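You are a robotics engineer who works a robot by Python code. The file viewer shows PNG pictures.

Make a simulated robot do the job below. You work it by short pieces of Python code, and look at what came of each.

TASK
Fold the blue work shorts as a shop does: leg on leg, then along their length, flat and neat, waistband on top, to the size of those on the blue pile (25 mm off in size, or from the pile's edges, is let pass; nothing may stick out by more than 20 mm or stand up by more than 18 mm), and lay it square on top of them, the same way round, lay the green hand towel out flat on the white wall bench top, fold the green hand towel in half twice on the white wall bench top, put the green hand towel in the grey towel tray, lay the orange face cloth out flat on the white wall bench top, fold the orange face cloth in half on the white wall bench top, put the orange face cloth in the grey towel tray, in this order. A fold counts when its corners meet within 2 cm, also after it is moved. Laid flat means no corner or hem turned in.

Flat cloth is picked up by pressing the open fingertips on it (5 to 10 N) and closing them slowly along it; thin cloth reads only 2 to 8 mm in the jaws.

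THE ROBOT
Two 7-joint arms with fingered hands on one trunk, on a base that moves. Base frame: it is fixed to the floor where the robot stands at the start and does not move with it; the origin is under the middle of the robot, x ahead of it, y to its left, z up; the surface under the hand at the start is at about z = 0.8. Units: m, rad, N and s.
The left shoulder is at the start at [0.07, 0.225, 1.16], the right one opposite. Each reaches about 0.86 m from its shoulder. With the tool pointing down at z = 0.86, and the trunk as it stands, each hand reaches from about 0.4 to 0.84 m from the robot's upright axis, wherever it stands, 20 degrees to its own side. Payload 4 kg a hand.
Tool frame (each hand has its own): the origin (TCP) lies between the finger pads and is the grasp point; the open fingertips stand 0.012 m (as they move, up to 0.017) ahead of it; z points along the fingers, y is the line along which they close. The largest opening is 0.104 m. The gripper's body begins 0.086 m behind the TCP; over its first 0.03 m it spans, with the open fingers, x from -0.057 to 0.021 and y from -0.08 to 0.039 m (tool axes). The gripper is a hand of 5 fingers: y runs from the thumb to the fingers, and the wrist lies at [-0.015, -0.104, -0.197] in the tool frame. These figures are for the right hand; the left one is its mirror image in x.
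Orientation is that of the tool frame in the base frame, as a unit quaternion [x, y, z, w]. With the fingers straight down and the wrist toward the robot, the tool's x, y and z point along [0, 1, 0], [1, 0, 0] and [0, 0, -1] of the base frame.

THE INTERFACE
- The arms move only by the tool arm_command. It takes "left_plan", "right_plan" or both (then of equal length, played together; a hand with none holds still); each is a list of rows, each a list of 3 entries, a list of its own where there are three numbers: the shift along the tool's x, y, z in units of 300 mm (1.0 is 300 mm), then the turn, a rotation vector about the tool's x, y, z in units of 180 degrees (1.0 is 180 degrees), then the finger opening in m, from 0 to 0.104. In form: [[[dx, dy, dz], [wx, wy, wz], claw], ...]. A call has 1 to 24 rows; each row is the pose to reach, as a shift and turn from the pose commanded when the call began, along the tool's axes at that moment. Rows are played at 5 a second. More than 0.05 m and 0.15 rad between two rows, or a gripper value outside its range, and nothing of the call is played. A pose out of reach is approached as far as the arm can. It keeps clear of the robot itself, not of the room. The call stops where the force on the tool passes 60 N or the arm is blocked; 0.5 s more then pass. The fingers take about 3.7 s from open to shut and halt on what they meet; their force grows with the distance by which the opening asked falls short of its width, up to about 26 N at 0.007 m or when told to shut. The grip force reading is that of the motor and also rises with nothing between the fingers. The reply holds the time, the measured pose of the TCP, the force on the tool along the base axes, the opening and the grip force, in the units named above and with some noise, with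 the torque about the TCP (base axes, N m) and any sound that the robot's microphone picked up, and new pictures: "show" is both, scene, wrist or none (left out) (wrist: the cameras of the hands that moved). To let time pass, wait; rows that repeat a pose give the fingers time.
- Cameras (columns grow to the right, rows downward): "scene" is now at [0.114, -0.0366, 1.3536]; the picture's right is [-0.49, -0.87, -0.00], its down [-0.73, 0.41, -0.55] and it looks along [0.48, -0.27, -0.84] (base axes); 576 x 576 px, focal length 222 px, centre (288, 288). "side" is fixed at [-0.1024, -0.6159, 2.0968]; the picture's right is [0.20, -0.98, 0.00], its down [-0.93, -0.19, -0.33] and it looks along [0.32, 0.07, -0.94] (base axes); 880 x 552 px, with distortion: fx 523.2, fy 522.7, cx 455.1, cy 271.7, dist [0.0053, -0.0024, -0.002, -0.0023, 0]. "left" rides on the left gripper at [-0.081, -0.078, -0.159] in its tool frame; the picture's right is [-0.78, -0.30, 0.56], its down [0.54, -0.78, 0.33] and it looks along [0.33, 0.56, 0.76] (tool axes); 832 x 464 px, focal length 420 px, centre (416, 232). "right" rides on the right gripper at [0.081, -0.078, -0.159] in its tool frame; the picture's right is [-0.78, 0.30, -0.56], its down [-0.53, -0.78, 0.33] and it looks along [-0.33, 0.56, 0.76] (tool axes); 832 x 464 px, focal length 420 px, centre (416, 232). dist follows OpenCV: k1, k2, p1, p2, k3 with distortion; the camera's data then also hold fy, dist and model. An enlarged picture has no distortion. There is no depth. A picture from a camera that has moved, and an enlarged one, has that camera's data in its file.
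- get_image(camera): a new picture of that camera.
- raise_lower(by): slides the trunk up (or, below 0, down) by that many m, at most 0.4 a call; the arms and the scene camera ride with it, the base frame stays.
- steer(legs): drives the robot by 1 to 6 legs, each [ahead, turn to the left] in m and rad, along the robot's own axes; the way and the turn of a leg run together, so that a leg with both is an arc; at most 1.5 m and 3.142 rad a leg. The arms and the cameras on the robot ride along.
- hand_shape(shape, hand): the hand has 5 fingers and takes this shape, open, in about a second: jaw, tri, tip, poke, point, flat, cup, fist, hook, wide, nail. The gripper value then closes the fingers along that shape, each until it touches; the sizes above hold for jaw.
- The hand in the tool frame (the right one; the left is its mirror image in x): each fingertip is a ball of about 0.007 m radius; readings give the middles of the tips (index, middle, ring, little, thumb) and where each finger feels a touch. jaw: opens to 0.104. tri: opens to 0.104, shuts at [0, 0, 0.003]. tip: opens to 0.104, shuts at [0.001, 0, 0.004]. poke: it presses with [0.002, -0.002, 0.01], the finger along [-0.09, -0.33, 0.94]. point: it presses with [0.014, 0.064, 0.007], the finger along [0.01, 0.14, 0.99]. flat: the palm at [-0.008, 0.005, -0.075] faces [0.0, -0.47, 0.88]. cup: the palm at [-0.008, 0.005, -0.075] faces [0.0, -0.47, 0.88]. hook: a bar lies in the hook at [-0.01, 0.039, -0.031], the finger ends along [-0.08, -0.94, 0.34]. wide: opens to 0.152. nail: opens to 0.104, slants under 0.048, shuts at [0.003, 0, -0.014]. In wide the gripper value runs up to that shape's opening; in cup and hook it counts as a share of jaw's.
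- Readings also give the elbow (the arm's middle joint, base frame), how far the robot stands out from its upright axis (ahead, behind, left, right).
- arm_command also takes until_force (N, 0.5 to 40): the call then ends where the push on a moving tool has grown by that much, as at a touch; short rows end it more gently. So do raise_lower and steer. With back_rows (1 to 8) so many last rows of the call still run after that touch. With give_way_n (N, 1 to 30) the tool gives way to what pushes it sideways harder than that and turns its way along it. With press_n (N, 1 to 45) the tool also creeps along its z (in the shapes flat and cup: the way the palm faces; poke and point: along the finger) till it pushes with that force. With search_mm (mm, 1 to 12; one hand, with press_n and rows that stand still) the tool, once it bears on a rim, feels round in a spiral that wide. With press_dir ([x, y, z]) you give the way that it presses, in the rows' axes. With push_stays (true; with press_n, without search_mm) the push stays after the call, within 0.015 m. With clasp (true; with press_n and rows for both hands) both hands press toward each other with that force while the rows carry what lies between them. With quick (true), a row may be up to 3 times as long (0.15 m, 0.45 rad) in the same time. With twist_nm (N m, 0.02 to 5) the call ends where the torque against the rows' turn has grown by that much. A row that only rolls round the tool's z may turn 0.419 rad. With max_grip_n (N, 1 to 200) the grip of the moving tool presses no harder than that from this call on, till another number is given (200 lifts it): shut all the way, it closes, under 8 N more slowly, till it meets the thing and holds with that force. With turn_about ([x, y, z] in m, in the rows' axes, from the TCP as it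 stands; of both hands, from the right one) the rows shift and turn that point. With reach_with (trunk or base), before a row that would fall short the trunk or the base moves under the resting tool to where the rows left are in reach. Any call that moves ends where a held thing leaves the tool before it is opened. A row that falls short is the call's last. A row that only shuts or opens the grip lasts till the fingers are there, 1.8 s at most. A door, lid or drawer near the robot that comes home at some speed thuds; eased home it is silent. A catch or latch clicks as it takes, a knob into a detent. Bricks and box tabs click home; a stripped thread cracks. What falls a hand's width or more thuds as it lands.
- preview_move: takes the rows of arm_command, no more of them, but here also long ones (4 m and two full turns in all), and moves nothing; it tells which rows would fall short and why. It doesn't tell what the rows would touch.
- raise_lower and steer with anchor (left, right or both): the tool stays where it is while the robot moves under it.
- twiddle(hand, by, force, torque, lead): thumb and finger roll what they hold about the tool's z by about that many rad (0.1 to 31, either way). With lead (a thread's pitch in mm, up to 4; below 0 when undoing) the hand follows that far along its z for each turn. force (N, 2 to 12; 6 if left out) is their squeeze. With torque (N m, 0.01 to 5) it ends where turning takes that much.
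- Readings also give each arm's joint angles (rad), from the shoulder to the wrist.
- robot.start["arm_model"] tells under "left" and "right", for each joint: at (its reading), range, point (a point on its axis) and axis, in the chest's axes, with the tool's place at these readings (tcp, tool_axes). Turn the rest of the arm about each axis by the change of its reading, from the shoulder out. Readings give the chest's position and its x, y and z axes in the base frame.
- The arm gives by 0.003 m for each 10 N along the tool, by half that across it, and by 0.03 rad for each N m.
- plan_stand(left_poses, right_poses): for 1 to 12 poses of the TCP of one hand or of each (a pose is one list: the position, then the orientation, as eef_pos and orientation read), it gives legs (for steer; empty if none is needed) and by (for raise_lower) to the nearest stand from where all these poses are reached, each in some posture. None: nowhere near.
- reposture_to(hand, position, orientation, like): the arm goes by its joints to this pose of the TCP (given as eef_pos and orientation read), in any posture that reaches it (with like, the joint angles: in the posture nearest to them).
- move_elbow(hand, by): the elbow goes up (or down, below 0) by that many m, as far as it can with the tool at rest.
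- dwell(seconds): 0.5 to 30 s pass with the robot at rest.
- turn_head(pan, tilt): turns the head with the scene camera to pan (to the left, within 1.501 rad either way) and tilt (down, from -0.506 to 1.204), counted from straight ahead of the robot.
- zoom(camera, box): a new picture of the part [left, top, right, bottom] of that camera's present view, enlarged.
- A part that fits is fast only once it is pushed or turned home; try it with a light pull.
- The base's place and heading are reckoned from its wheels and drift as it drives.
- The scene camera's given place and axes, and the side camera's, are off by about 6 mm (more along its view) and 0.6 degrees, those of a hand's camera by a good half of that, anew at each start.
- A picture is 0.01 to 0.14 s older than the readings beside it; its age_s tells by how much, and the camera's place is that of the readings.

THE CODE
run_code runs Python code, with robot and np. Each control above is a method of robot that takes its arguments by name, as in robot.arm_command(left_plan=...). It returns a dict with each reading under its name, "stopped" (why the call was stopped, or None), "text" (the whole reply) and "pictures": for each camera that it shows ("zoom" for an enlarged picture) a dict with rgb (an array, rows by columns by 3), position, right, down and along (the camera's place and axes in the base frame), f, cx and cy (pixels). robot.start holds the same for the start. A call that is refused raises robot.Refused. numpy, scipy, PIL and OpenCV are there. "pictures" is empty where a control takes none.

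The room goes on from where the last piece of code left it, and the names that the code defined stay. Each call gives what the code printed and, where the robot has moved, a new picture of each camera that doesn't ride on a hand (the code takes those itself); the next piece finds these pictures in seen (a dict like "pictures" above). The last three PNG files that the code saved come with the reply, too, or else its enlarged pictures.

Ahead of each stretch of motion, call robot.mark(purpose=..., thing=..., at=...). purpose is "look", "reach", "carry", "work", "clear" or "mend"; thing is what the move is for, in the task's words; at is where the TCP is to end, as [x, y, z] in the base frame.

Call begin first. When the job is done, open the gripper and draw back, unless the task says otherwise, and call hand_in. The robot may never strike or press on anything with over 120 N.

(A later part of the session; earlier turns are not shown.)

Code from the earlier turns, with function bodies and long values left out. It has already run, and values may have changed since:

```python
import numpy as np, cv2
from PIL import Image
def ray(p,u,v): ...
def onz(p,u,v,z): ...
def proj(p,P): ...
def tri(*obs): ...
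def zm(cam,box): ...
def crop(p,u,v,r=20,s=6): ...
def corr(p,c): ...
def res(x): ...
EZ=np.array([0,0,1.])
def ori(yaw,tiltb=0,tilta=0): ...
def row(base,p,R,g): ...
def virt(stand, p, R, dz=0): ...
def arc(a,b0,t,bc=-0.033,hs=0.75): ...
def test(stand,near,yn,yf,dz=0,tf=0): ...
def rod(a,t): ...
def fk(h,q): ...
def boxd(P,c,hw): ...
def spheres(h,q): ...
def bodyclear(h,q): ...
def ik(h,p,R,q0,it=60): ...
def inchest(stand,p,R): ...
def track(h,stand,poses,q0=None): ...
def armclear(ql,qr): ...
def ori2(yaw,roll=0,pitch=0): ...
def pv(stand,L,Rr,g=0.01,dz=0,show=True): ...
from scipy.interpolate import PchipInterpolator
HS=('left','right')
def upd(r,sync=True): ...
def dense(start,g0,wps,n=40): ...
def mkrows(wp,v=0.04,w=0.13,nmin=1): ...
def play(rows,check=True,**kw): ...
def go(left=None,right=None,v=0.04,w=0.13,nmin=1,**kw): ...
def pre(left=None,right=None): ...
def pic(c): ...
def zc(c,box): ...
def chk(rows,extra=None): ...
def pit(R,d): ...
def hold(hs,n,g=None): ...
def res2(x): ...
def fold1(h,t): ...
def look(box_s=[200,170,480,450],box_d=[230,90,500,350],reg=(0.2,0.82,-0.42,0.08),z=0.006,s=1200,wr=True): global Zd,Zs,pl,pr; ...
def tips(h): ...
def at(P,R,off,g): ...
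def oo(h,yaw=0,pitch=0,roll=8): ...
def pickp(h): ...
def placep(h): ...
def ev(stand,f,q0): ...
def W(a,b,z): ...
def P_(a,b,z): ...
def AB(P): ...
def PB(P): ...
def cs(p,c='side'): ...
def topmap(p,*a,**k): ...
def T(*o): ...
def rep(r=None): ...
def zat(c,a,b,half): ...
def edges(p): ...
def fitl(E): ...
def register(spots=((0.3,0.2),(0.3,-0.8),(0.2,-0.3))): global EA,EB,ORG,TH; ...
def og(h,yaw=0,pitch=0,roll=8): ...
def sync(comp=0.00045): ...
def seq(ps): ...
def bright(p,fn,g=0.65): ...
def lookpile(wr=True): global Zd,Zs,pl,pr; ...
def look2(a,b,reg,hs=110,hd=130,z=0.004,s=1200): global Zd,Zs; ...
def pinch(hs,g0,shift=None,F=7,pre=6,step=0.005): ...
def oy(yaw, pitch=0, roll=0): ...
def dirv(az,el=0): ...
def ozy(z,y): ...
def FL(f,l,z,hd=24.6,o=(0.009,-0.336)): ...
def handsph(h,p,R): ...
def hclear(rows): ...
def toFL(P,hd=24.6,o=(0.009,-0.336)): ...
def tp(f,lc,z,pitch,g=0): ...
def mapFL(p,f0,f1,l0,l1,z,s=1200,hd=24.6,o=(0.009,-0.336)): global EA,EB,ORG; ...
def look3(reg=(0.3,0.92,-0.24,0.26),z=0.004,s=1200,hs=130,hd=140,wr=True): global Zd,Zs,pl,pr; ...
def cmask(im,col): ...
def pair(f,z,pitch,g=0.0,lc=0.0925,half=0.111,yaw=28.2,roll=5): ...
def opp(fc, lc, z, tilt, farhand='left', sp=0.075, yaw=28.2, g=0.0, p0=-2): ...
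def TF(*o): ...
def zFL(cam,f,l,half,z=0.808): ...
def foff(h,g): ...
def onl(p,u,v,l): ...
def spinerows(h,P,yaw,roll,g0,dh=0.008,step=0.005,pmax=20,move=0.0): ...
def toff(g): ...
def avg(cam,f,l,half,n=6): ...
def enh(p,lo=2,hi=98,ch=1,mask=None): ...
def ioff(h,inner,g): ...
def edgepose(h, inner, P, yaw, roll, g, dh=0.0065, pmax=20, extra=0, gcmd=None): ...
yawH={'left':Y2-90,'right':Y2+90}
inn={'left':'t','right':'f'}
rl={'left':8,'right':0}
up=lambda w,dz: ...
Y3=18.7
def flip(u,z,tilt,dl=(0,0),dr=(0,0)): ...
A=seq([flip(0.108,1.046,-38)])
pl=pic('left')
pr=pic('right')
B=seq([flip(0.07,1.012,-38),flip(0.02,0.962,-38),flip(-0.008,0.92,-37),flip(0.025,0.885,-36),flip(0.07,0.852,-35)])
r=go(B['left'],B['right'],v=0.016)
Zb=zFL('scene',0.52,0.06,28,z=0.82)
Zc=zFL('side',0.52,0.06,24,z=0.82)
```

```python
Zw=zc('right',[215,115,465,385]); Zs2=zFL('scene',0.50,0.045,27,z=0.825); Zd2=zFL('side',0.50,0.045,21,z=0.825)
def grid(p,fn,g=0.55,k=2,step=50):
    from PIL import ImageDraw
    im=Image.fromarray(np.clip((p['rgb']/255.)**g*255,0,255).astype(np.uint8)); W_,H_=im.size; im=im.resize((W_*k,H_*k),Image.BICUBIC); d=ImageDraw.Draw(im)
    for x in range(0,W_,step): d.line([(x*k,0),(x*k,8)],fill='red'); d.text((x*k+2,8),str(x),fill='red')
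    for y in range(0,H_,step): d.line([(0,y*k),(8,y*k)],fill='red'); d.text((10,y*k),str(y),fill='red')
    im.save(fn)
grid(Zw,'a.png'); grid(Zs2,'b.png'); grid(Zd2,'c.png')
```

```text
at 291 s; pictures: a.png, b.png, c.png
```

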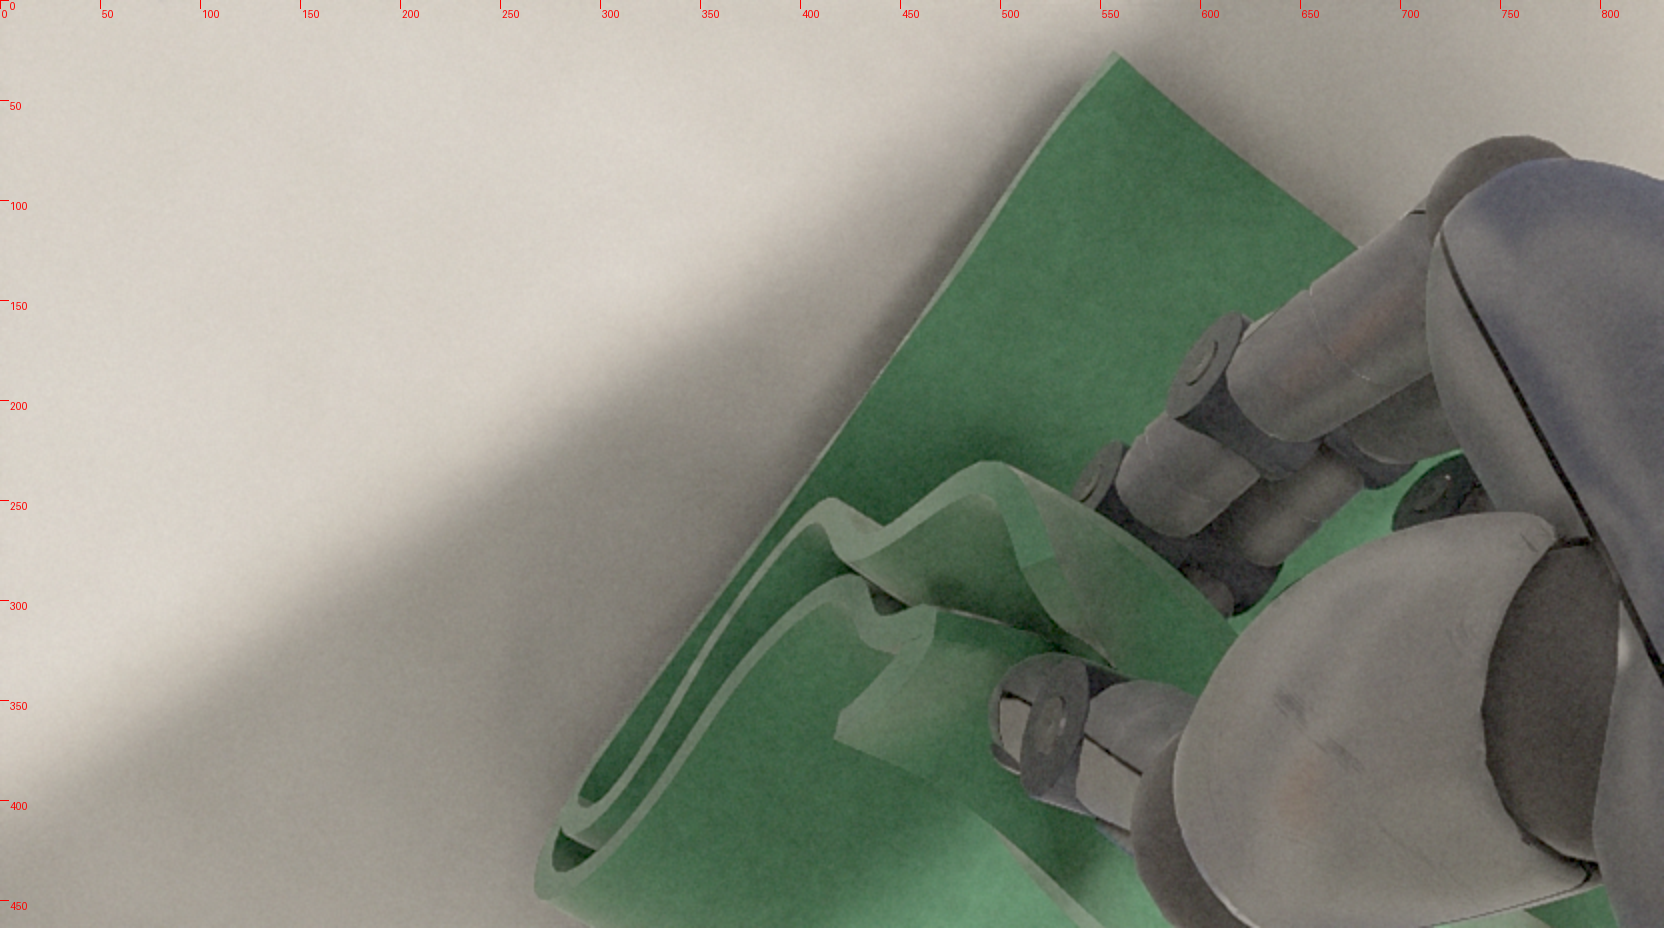

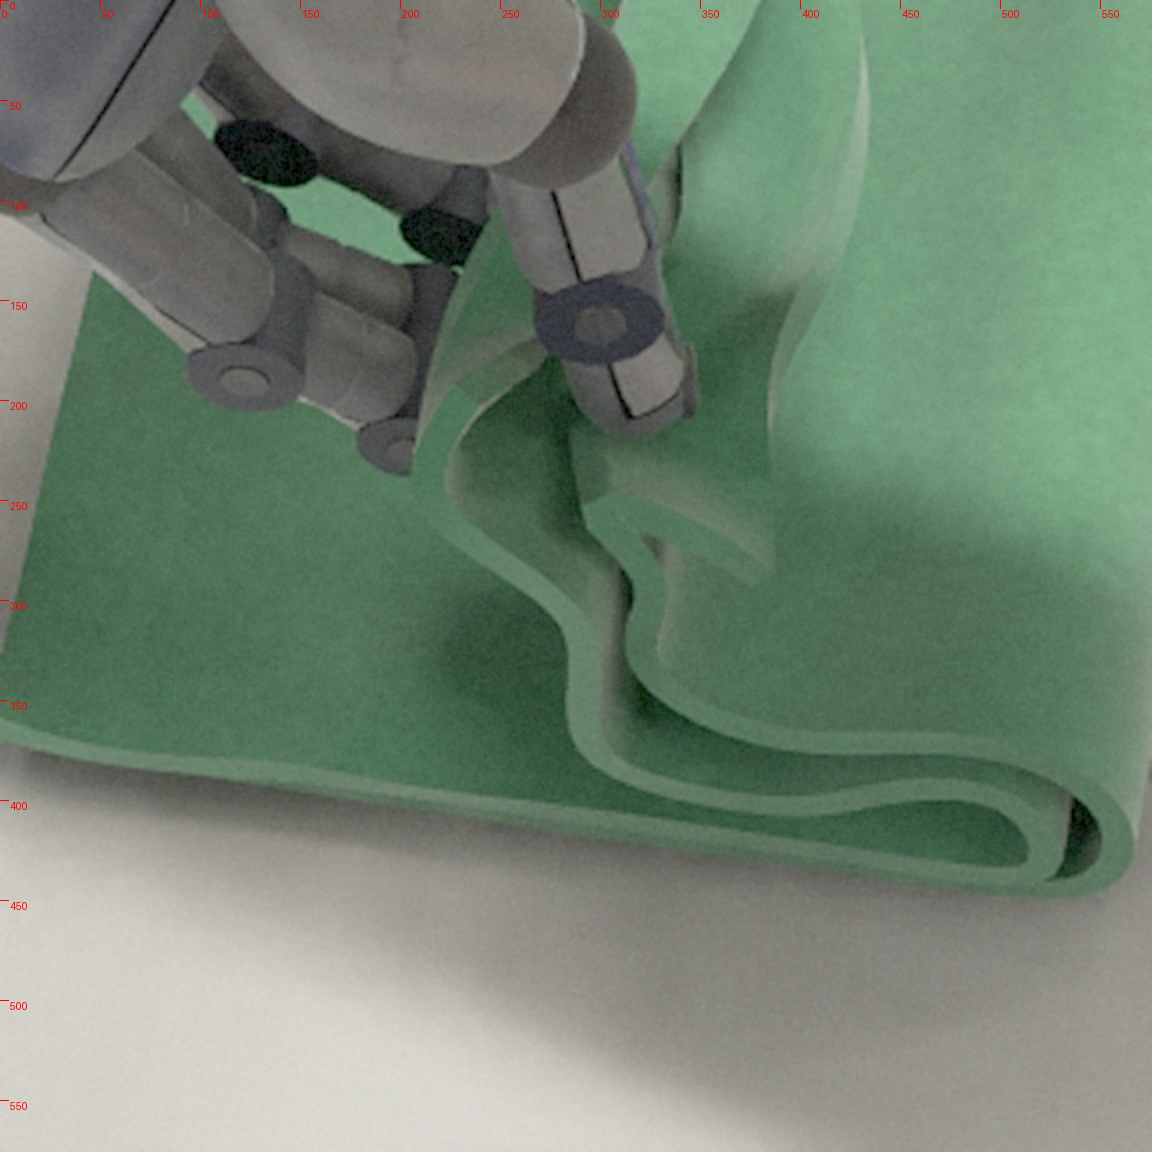

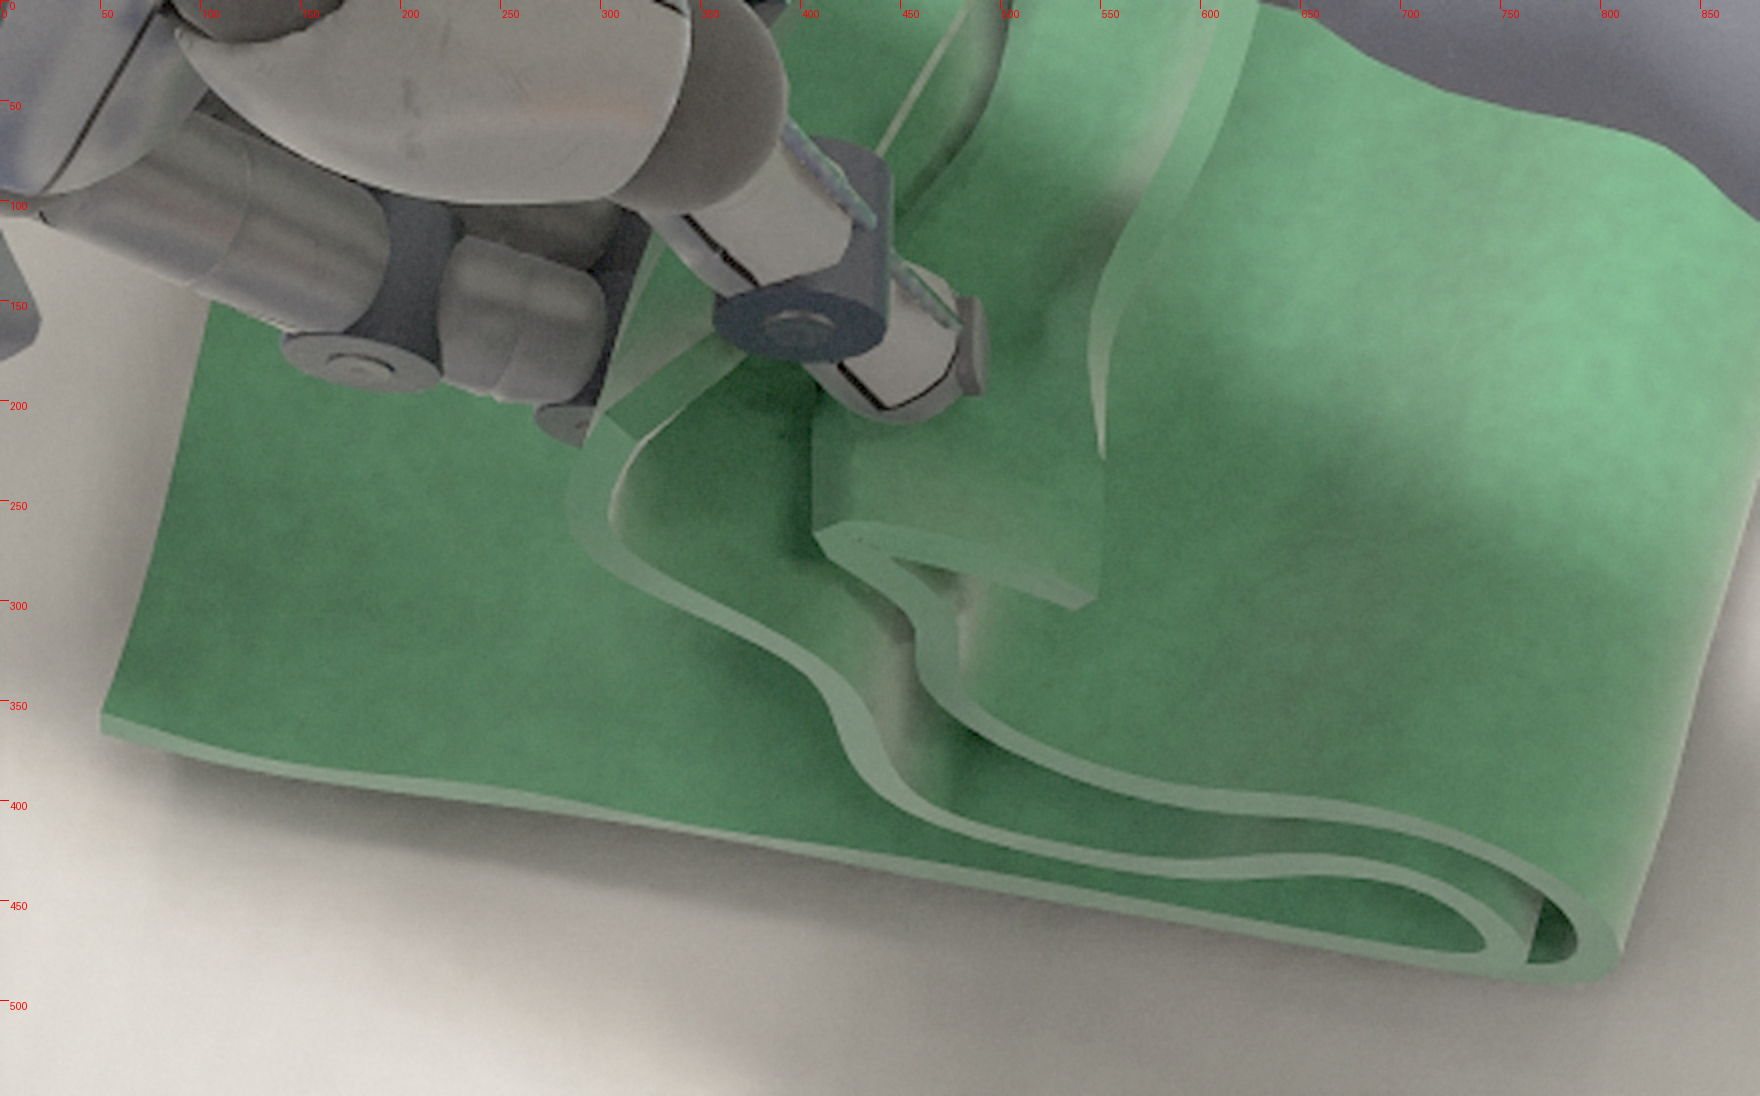

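```python
def resamp(P,n):
    P=np.array(P,float); s=np.r_[0,np.cumsum(np.linalg.norm(np.diff(P,axis=0),axis=1))]; t=np.linspace(0,s[-1],n); return PchipInterpolator(s,P)(t)
def curve3(p0,c0,others,n=40):
    C=resamp(c0,n)/2; Os=[(p,resamp(c,400)/2) for p,c in others]
    zs=np.arange(0.795,0.90,0.0005); cost=[];X=[]
    for u,v in C:
        o,d=ray(p0,u,v); Xz=o+d*((zs-o[2])/d[2])[:,None]; X.append(Xz); c=0
        for p,O in Os:
            uv=proj(p,Xz); dist=np.linalg.norm(Xz-np.array(p['position']),axis=1)
            c=c+(np.linalg.norm(uv[:,None]-O[None],axis=-1).min(1)*dist/p['f']*1000)**2
        cost.append(c)
    D=cost[0]; bk=[]; Tm=0.3*((zs[:,None]-zs[None])*1000)**2
    for c in cost[1:]:
        M=D[None]+Tm; bk.append(M.argmin(1)); D=M.min(1)+c
    i=D.argmin(); idx=[i]
    for b in bk[::-1]: i=b[i]; idx.append(i)
    idx=idx[::-1]; R=np.array([toFL(X[k][i]) for k,i in enumerate(idx)]); print('rms',np.sqrt(np.mean([cost[k][i] for k,i in enumerate(idx)])).round(2)); return R
inS=[(472,398),(440,430),(432,480),(445,525),(500,565),(560,605),(583,650),(583,710),(600,760),(680,795),(780,805),(870,797),(950,790),(1010,800),(1043,835),(1040,868)]
inD=[(620,425),(595,470),(590,520),(615,565),(700,612),(790,660),(835,705),(865,760),(920,812),(1040,850),(1190,868),(1320,863),(1420,880),(1490,920),(1505,955)]
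inW=[(1038,563),(1020,510),(995,478),(960,485),(900,530),(855,548),(838,535),(825,508),(780,550),(720,635),(670,720),(625,785),(590,815),(570,815)]
ouS=[(762,575),(700,535),(640,510),(600,512),(625,545),(648,590),(640,640),(655,680),(720,720),(810,742),(950,743),(1040,765),(1100,800),(1118,845),(1095,880)]
ouD=[(1085,603),(980,562),(880,533),(830,538),(880,580),(930,620),(938,670),(975,720),(1080,770),(1200,797),(1340,810),(1450,840),(1550,890),(1597,940),(1580,970)]
ouW=[(837,725),(880,680),(920,645),(922,618),(885,632),(865,615),(850,588),(800,610),(730,690),(660,790),(600,860),(555,887),(543,865)]
Ci=curve3(Zs2,inS,[(Zd2,inD),(Zw,inW)]); Co=curve3(Zs2,ouS,[(Zd2,ouD),(Zw,ouW)])
for C in (Ci,Co):
    s=np.r_[0,np.cumsum(np.linalg.norm(np.diff(C,axis=0),axis=1))]; print(np.c_[C,s,C[:,1]+s][::2].round(4))
TF((Zb,44,412),(Zd2,52,361),(Zw,559,27))
TF((Zs2,236,199),(Zd2,310,212),(Zw,519,281));TF((Zs2,381,287),(Zd2,542,301),(Zw,418,362))
```

```text
rms 1.94
rms 2.02
[[ 0.4901  0.0593  0.879   0.      0.0593]
 [ 0.4864  0.0631  0.876   0.0063  0.0694]
 [ 0.4839  0.0639  0.869   0.0138  0.0777]
 [ 0.4826  0.0621  0.861   0.0222  0.0843]
 [ 0.4829  0.0571  0.855   0.03    0.0872]
 [ 0.4825  0.0515  0.8505  0.0373  0.0888]
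 [ 0.4807  0.0465  0.847   0.0437  0.0902]
 [ 0.478   0.0439  0.841   0.0516  0.0955]
 [ 0.478   0.0438  0.8295  0.0631  0.107 ]
 [ 0.4786  0.0421  0.817   0.0758  0.1179]
 [ 0.4796  0.0374  0.8095  0.0849  0.1223]
 [ 0.4798  0.0305  0.8065  0.0925  0.123 ]
 [ 0.4797  0.0238  0.806   0.0992  0.123 ]
 [ 0.4796  0.0171  0.8065  0.106   0.1231]
 [ 0.4794  0.0105  0.8085  0.1128  0.1234]
 [ 0.4793  0.004   0.811   0.1198  0.1239]
 [ 0.4789 -0.0024  0.814   0.127   0.1245]
 [ 0.4779 -0.0089  0.8165  0.134   0.1251]
 [ 0.4766 -0.0152  0.8165  0.1405  0.1253]
 [ 0.4732 -0.0192  0.8125  0.1474  0.1283]]
[[ 0.4913  0.0214  0.844   0.      0.0214]
 [ 0.492   0.0268  0.8485  0.0071  0.0338]
 [ 0.4923  0.0324  0.8525  0.014   0.0464]
 [ 0.4926  0.0383  0.8545  0.0204  0.0587]
 [ 0.4911  0.0425  0.8545  0.0256  0.0681]
 [ 0.4871  0.0379  0.851   0.0326  0.0706]
 [ 0.4866  0.0363  0.842   0.0419  0.0782]
 [ 0.4855  0.0367  0.8325  0.0515  0.0882]
 [ 0.4848  0.0334  0.8245  0.0602  0.0937]
 [ 0.4844  0.0274  0.82    0.0678  0.0952]
 [ 0.484   0.0213  0.8175  0.0745  0.0957]
 [ 0.4834  0.0148  0.817   0.081   0.0958]
 [ 0.4828  0.0084  0.8185  0.0876  0.096 ]
 [ 0.4821  0.002   0.8205  0.0944  0.0964]
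 [ 0.4814 -0.0043  0.8225  0.101   0.0967]
 [ 0.4808 -0.0107  0.823   0.1074  0.0968]
 [ 0.4794 -0.0169  0.8225  0.1139  0.097 ]
 [ 0.4772 -0.0231  0.822   0.1205  0.0974]
 [ 0.4749 -0.0276  0.818   0.1282  0.1006]
 [ 0.473  -0.0289  0.81    0.1367  0.1078]]
[0.4842 0.1286 0.8018] [0.0002 0.0014 0.0014]
[0.4893 0.059  0.8817] [0.0011 0.0008 0.0015]
[0.4915 0.0209 0.8446] [0.0007 0.0006 0.0012]
at 291 s; pictures: none, as the robot has not moved
```

```python
B=seq([flip(0.079,0.845,-35,dl=(0.001,-0.004),dr=(0.0015,0))])
rows=mkrows({h:B[h] for h in HS},nmin=2)
outn={'left':'f','right':'t'}
for h in HS:
    p,R,_=rows[h][-1]; g0=0.008; P=p+R.apply(ioff(h,outn[h],g0)); print(h,toFL(P).round(4))
    n=10
    for k in range(1,n+1):
        s=k/n; g=g0+(0.064-g0)*s; tilt=-35+38*s; Rk=oy(yawH[h],tilt if h=='right' else -tilt,rl[h])
        rows[h].append(at(P+EZ*0.006*s+dirv(Y3+90)*0.012*s,Rk,ioff(h,outn[h],g),g))
    print([toFL(p+R.apply(ioff(h,inn[h],g)))[1:].round(3).tolist() for p,R,g in rows[h][2:]])
print(hclear(rows))
robot.mark(purpose='clear',thing='green hand towel',at=[float(x) for x in rows['right'][-1][0]])
r=play(rows); rep(r)
look3(reg=(0.35,0.8,-0.2,0.30),z=0.02,s=1400)
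Zb=zFL('scene',0.52,0.06,30,z=0.82); Zc=zFL('side',0.52,0.06,24,z=0.82); bright({'rgb':np.hstack([Zb['rgb'][:548],Zc['rgb'][:548]])},'c.png',0.6)
```

```text
left [0.6649 0.0322 0.8592]
[[0.058, 0.845], [0.065, 0.844], [0.072, 0.845], [0.08, 0.846], [0.087, 0.848], [0.095, 0.85], [0.102, 0.854], [0.11, 0.858], [0.117, 0.863], [0.123, 0.869]]
right [0.5143 0.044  0.8596]
[[0.069, 0.845], [0.076, 0.844], [0.083, 0.845], [0.091, 0.846], [0.098, 0.848], [0.106, 0.85], [0.113, 0.854], [0.121, 0.858], [0.128, 0.863], [0.134, 0.869]]
[0.041 0.041 0.04  0.04  0.04  0.04  0.04  0.04  0.04  0.04  0.04  0.04 ]
left [0.5708 0.0161 0.8693] F [-0.  -1.6 -1.3] open 0.0635 gf 0.0 q [ 1.38  0.38 -1.48  0.96  1.9  -1.1  -1.22]
right [ 0.4392 -0.0336  0.8696] F [ 0.2 -1.6 -1.1] open 0.0631 gf 0.1 q [ 1.27  0.26 -1.44  1.42  1.6  -0.94 -0.51]
t 294.3 stopped None chest [ 0.009 -0.336  1.161] hd 24.6
at 294 s; pictures: scene, side, b.png, a.png, c.png
```

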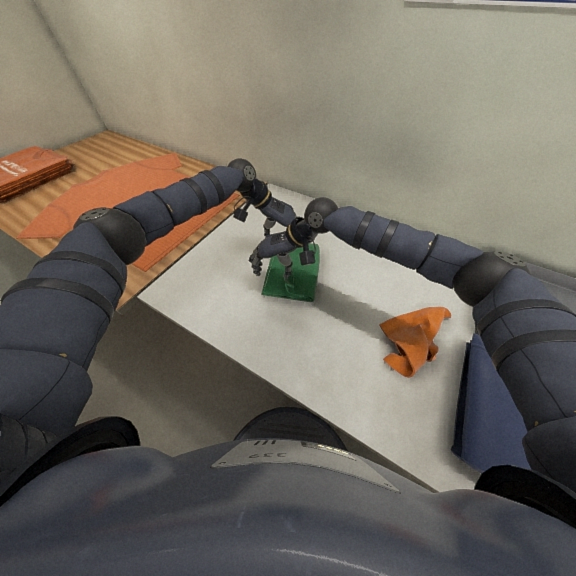

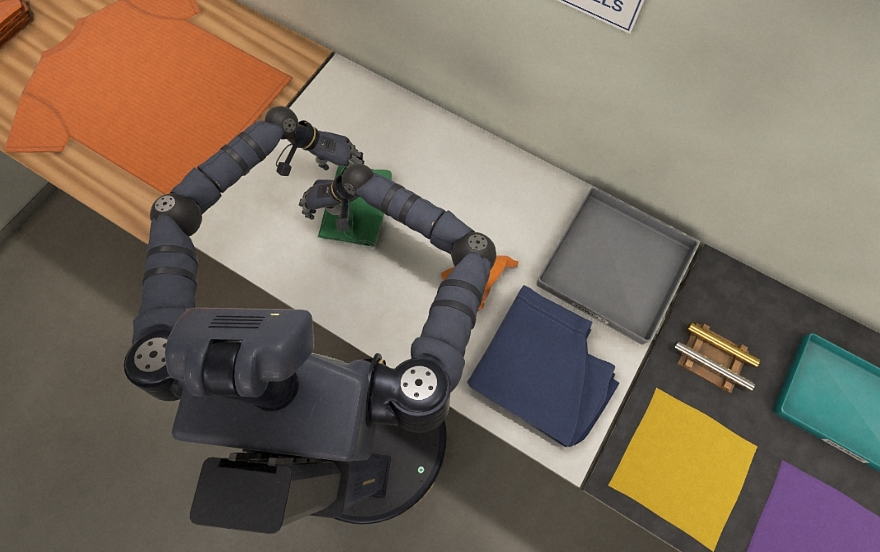

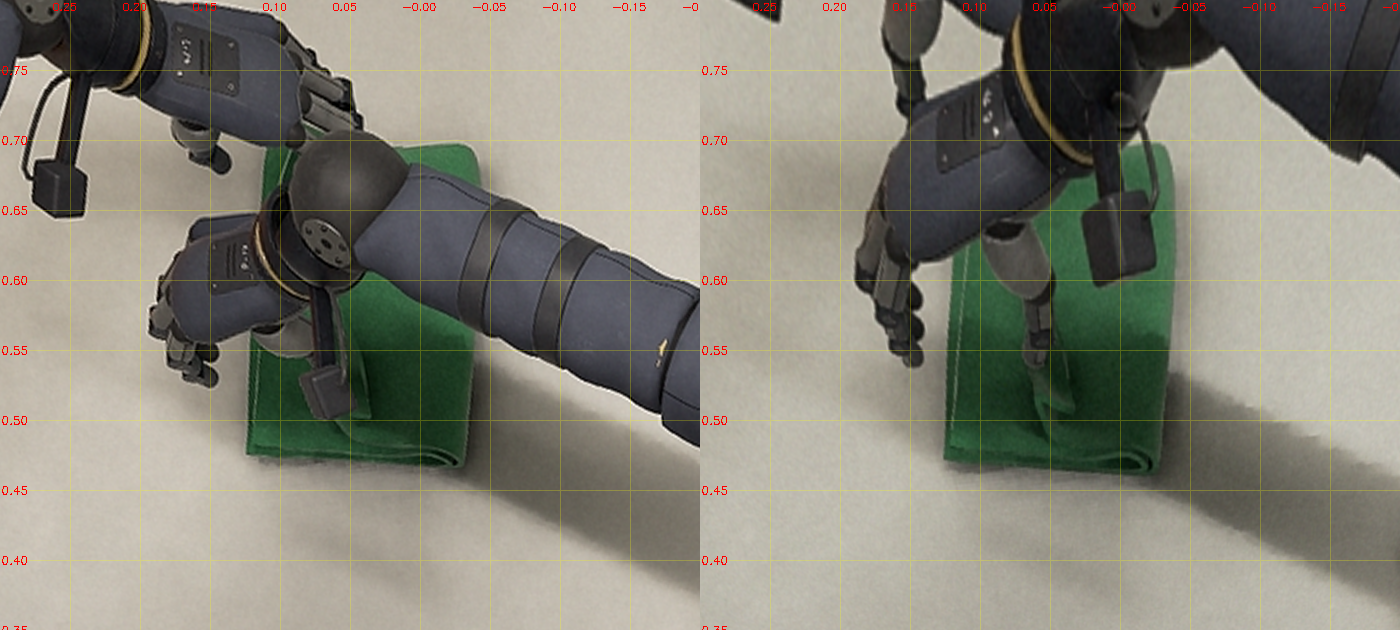

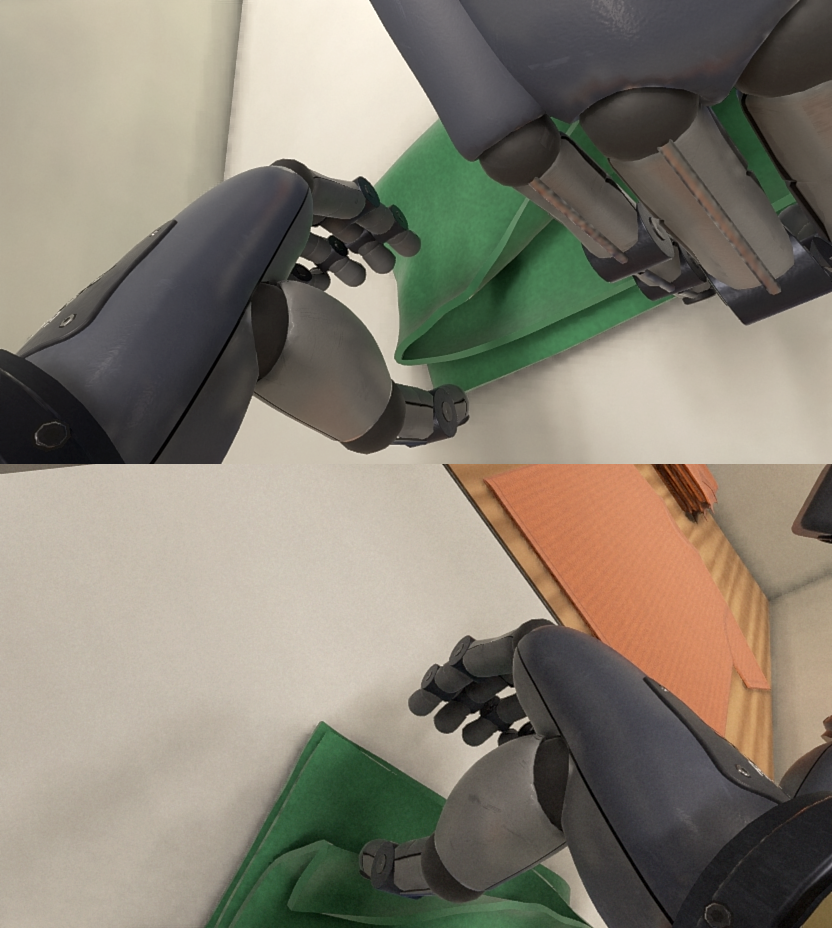

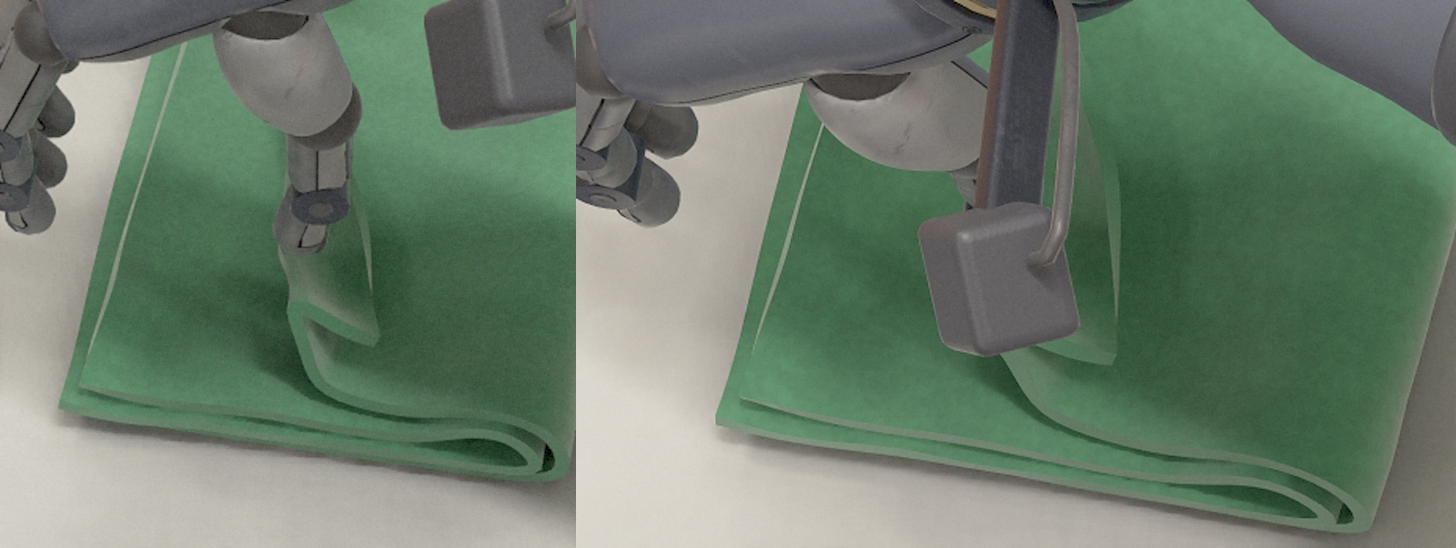

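```python
for nm,o in (('apex',((Zb,296,308),(pr,325,381))),('flapc',((Zb,378,338),(pr,290,443))),('Ain',((Zb,60,405),(Zc,142,420),(pr,321,258))),('Bin',((Zb,81,386),(Zc,165,400),(pr,326,266)))):
    print(nm,end=' '); TF(*o)
for h in HS: print([toFL(t).round(3) for t in tips(h)])
Ze=zFL('side',0.68,0.06,22,z=0.84); Z1=zc('left',[350,180,680,420]); Z2=zc('right',[220,300,620,464])
bright(Ze,'a.png',0.6); bright(Z1,'b.png',0.6); bright(Z2,'c.png',0.6)
```

```text
apex [0.498  0.0569 0.8454] [0.001 0.001]
flapc [0.4985 0.0323 0.8323] [0.0008 0.0008]
Ain [0.4827 0.1288 0.8049] [0.0004 0.0011 0.0015]
Bin [0.4854 0.122  0.8124] [0.0004 0.0011 0.0015]
[array([0.651, 0.048, 0.862]), array([0.668, 0.047, 0.865]), array([0.683, 0.046, 0.871]), array([0.695, 0.044, 0.885]), array([0.658, 0.126, 0.869])]
[array([0.512, 0.134, 0.868]), array([0.529, 0.135, 0.868]), array([0.546, 0.134, 0.87 ]), array([0.56 , 0.133, 0.884]), array([0.516, 0.056, 0.864])]
at 294 s; pictures: a.png, b.png, c.png
```

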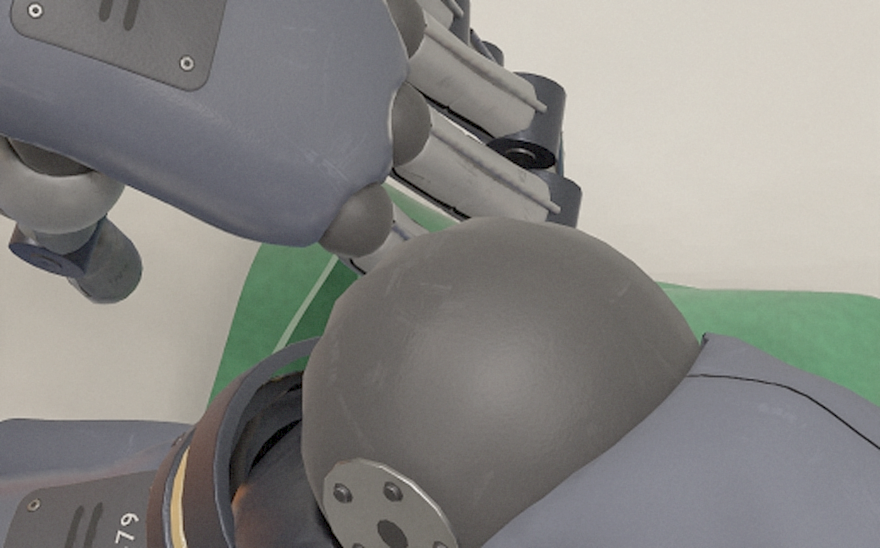

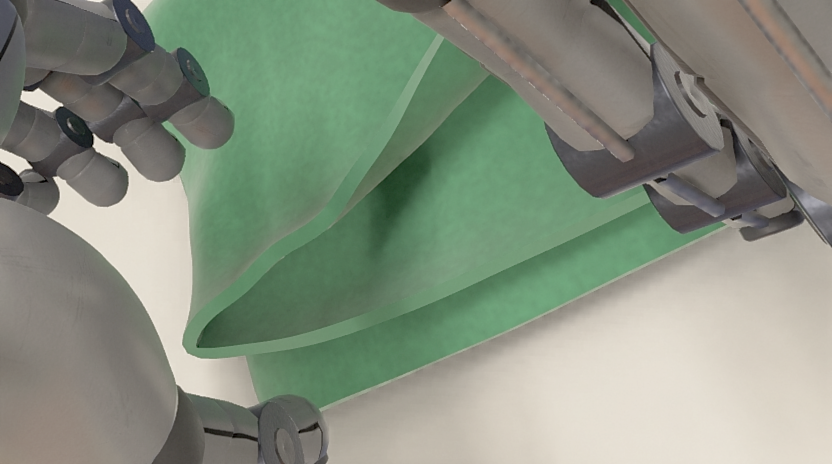

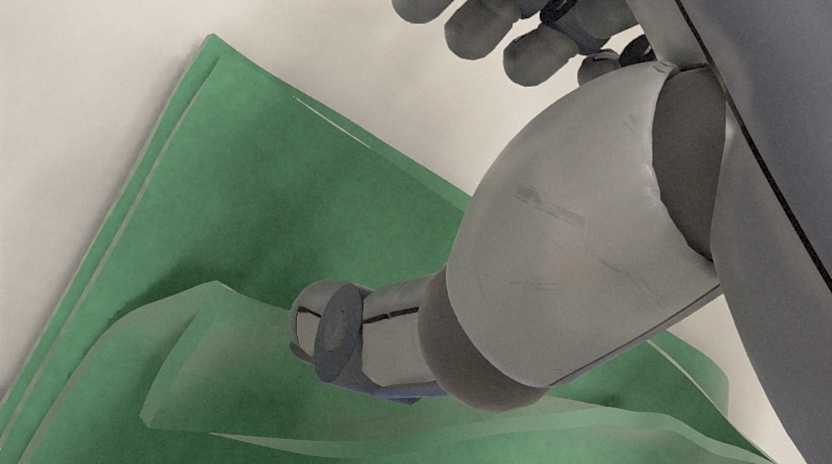

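```python
g=0.064
Rs={h:oy(yawH[h],4 if h=='right' else -4,rl[h]) for h in HS}
def sk(h,f,l,z): return at(FL(f,l,z),Rs[h],ioff(h,outn[h],g),g)
Rr=[sk('right',0.513,0.03,0.862),sk('right',0.512,0.017,0.846),sk('right',0.513,0.035,0.839),sk('right',0.516,0.065,0.839),sk('right',0.519,0.095,0.839)]
L=[sk('left',0.667,0.04,0.865),sk('left',0.666,0.036,0.861),sk('left',0.667,0.045,0.857),sk('left',0.669,0.065,0.855),sk('left',0.671,0.085,0.855)]
rows=mkrows({'left':L,'right':Rr},v=0.011); print(hclear(rows))
robot.mark(purpose='work',thing='green hand towel',at=[float(x) for x in Rr[-1][0]])
r=play(rows); rep(r)
look3(reg=(0.35,0.8,-0.2,0.30),z=0.02,s=1400)
Zb=zFL('scene',0.52,0.06,30,z=0.82); Zc=zFL('side',0.52,0.06,24,z=0.82); bright({'rgb':np.hstack([Zb['rgb'][:548],Zc['rgb'][:548]])},'c.png',0.6)
```

```text
[0.044 0.048 0.051 0.053 0.054 0.052 0.05  0.049 0.047 0.046 0.044 0.043]
left [0.5577 0.0549 0.86  ] F [ 0.2 -0.2  0.5] open 0.0638 gf 0.0 q [ 1.37  0.43 -1.49  0.92  1.93 -1.13 -1.3 ]
right [0.4254 0.0035 0.8444] F [-0.  -1.  -0.1] open 0.0635 gf 0.0 q [ 1.23  0.14 -1.45  1.28  1.57 -0.9  -0.55]
t 297.3 stopped None chest [ 0.009 -0.336  1.162] hd 24.6
at 297 s; pictures: scene, side, b.png, a.png, c.png
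```

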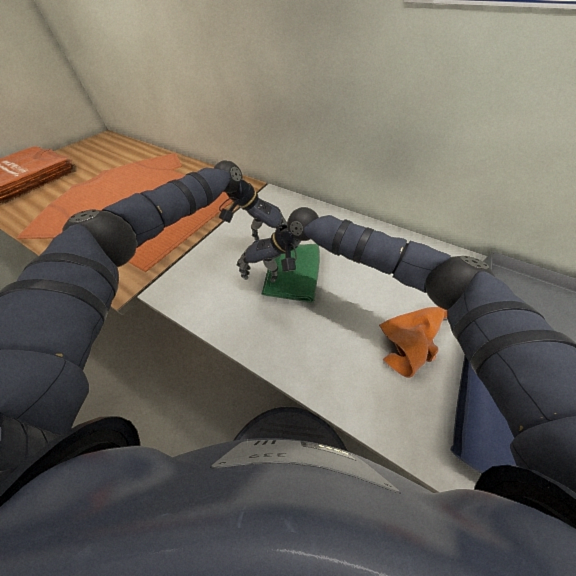

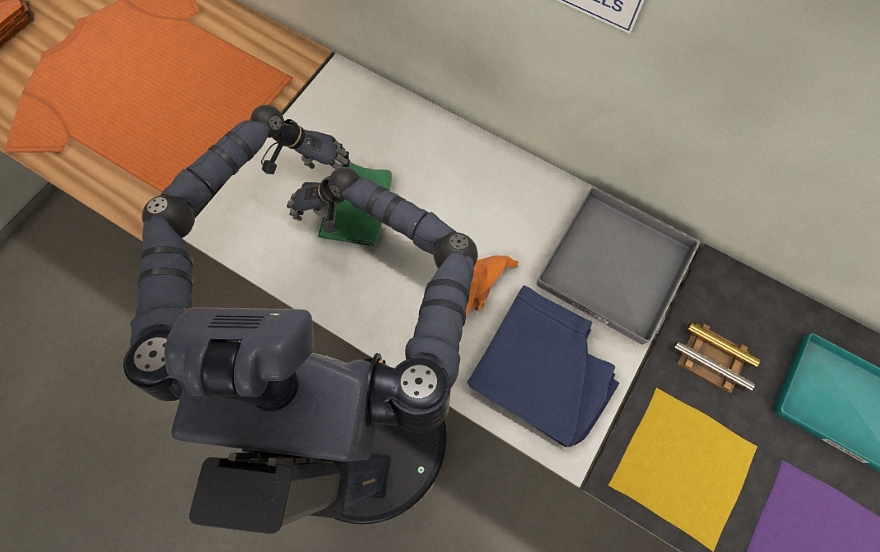

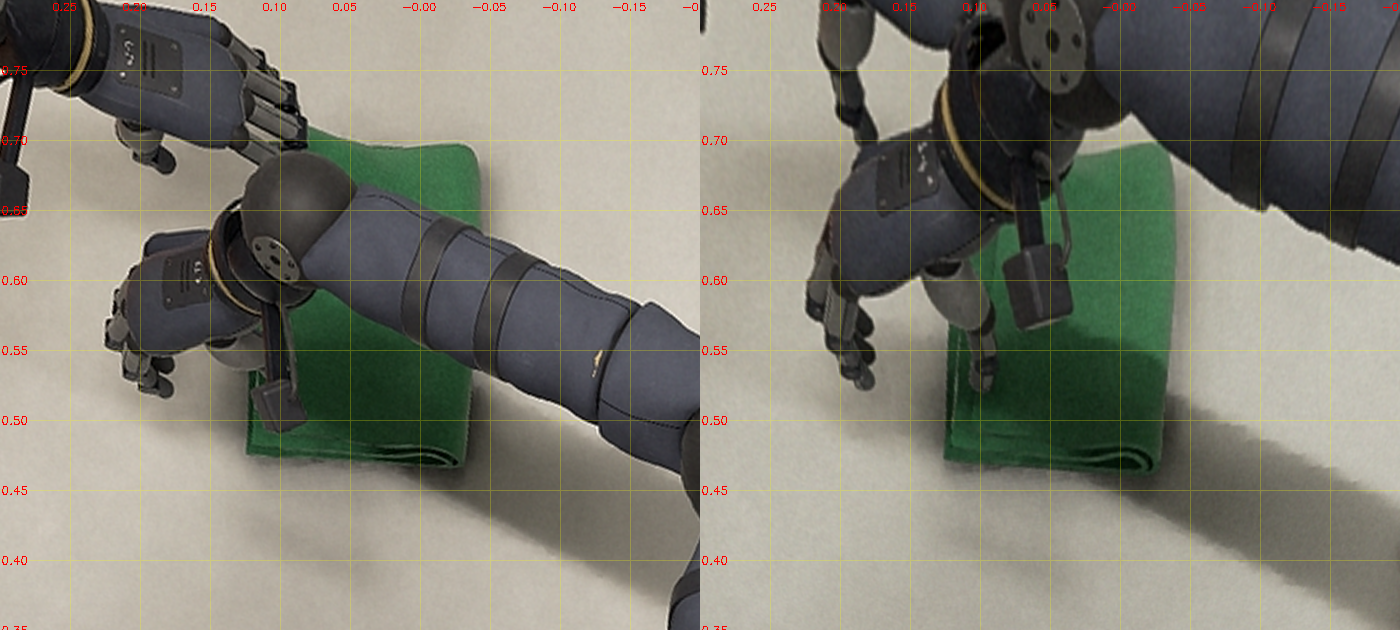

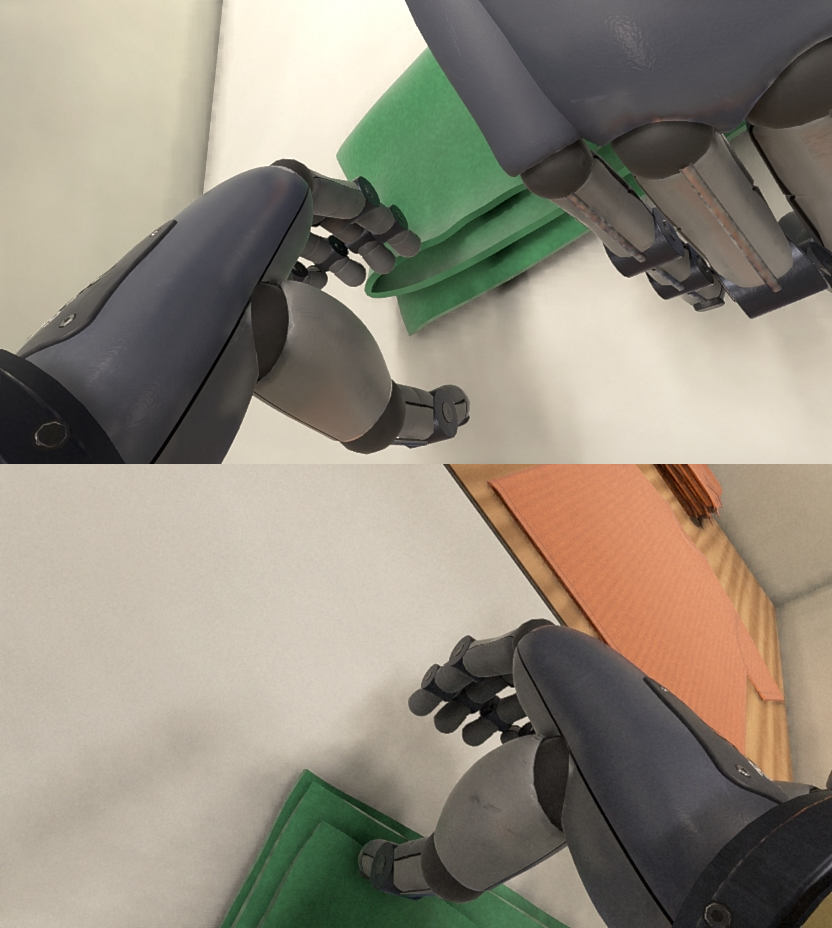

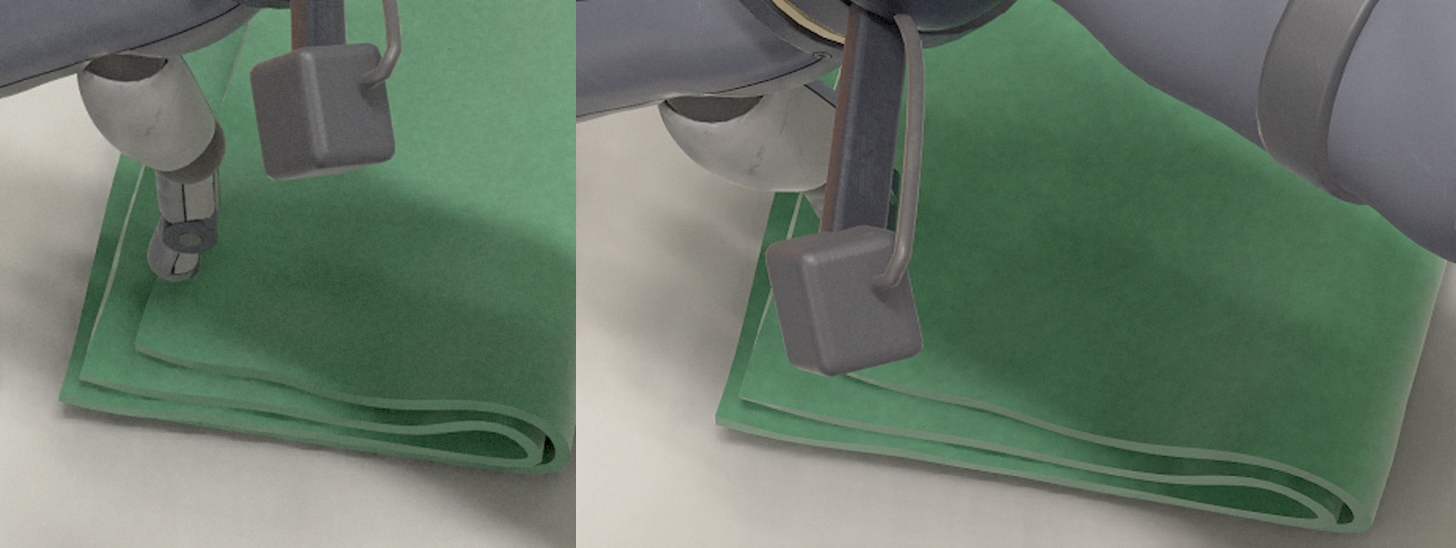

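```python
for nm,o in (('Ain',((Zb,62,400),(Zc,141,420),(pr,305,305))),('Bin',((Zb,81,380),(Zc,165,400),(pr,310,315))),('Bout',((Zb,137,348),(pr,320,358)))):
    print(nm,end=' '); TF(*o)
for z in (0.81,0.82,0.83): print('Afar',toFL(onz(pl,409,334,z)).round(3))
for z in (0.835,0.845,0.855): print('Bfar',toFL(onz(pl,366,292,z)).round(3))
Z1=zc('left',[320,130,620,350]); Z2=zc('right',[200,280,520,464])
bright(Z1,'b.png',0.6); bright(Z2,'c.png',0.6)
```

```text
Ain [0.4829 0.1291 0.8036] [0.0011 0.0007 0.0017]
Bin [0.485  0.1222 0.8123] [0.0007 0.0009 0.0016]
Bout [0.4971 0.1065 0.8146] [0.0007 0.0007]
Afar [0.707 0.113 0.81 ]
Afar [0.7   0.117 0.82 ]
Afar [0.693 0.121 0.83 ]
Bfar [0.707 0.086 0.835]
Bfar [0.698 0.092 0.845]
Bfar [0.69  0.098 0.855]
at 297 s; pictures: b.png, c.png
```

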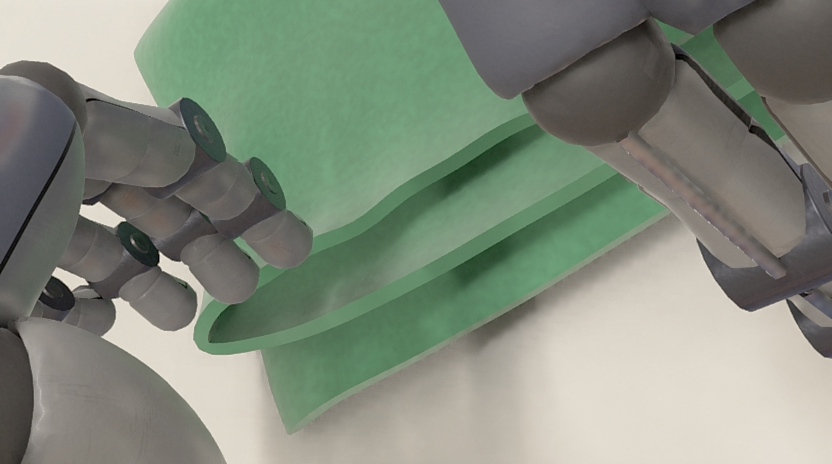

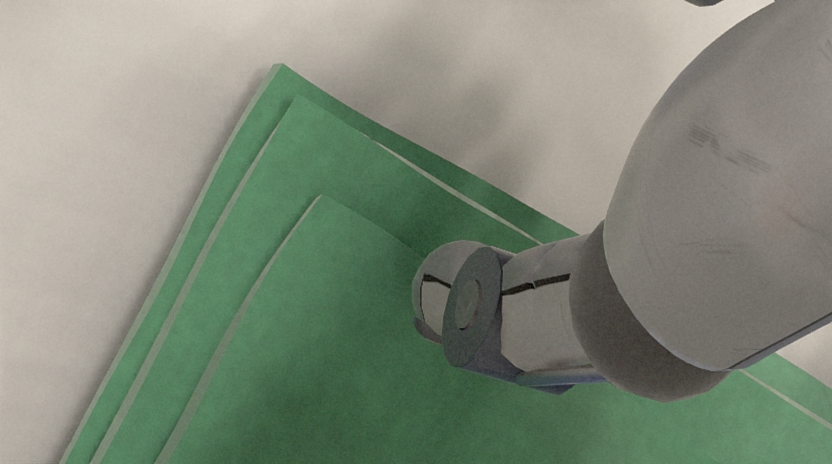

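```python
Yp=20.5
gl=0.012
RLs=oy(Yp-90,13,0); RRs=oy(Yp+90,13,0)
fl=lambda f,l,z,g=gl,R=RLs: at(FL(f,l,z),R,foff('left',g),g)
fr=lambda f,l,z,g=gl,R=RRs: at(FL(f,l,z),R,foff('right',g),g)
L=[fl(0.668,0.10,0.875,0.054,oy(Yp-90,0,6)),fl(0.66,0.135,0.875,0.04,oy(Yp-90,5,4)),fl(0.63,0.15,0.86,0.025),fl(0.605,0.142,0.83,0.012),fl(0.603,0.131,0.812,0.012)]
Rr=[fr(0.53,0.15,0.875,0.054,oy(Yp+90,5,0)),fr(0.525,0.05,0.885,0.04,oy(Yp+90,8,0)),fr(0.56,-0.04,0.875,0.025),fr(0.60,-0.06,0.845,0.012),fr(0.602,-0.052,0.823,0.012)]
rows=mkrows({'left':L,'right':Rr},v=0.022); print(hclear(rows))
robot.mark(purpose='work',thing='green hand towel',at=[float(x) for x in Rr[-1][0]])
assert hclear(rows).min()>0.012
r=play(rows); rep(r)
for h in HS: print([toFL(t).round(3) for t in tips(h)])
look3(reg=(0.35,0.8,-0.2,0.30),z=0.02,s=1400)
Zb=zFL('scene',0.58,0.04,40,z=0.82); Zc=zFL('side',0.58,0.04,42,z=0.82); bright({'rgb':np.hstack([Zb['rgb'][:548],Zc['rgb'][:548]])},'c.png',0.6)
```

```text
[0.051 0.057 0.063 0.074 0.089 0.105 0.12  0.132 0.144 0.156 0.159 0.154
 0.147 0.129]
left [0.4871 0.0456 0.8131] F [0.6 0.2 2.5] open 0.0133 gf 0.2 q [ 1.15  0.59 -1.34  1.    2.17 -1.2  -1.51]
right [ 0.572  -0.1484  0.8224] F [-0.3 -0.1  2.6] open 0.0114 gf 0.0 q [ 1.06  0.52 -1.21  1.19  1.92 -1.02 -1.16]
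t 300.6 stopped None chest [ 0.01  -0.336  1.162] hd 24.6
[array([0.587, 0.137, 0.812]), array([0.604, 0.133, 0.814]), array([0.62 , 0.133, 0.816]), array([0.635, 0.133, 0.828]), array([0.594, 0.157, 0.811])]
[array([ 0.584, -0.05 ,  0.821]), array([ 0.601, -0.051,  0.821]), array([ 0.619, -0.052,  0.825]), array([ 0.634, -0.053,  0.837]), array([ 0.589, -0.076,  0.816])]
at 301 s; pictures: scene, side, b.png, a.png, c.png
```

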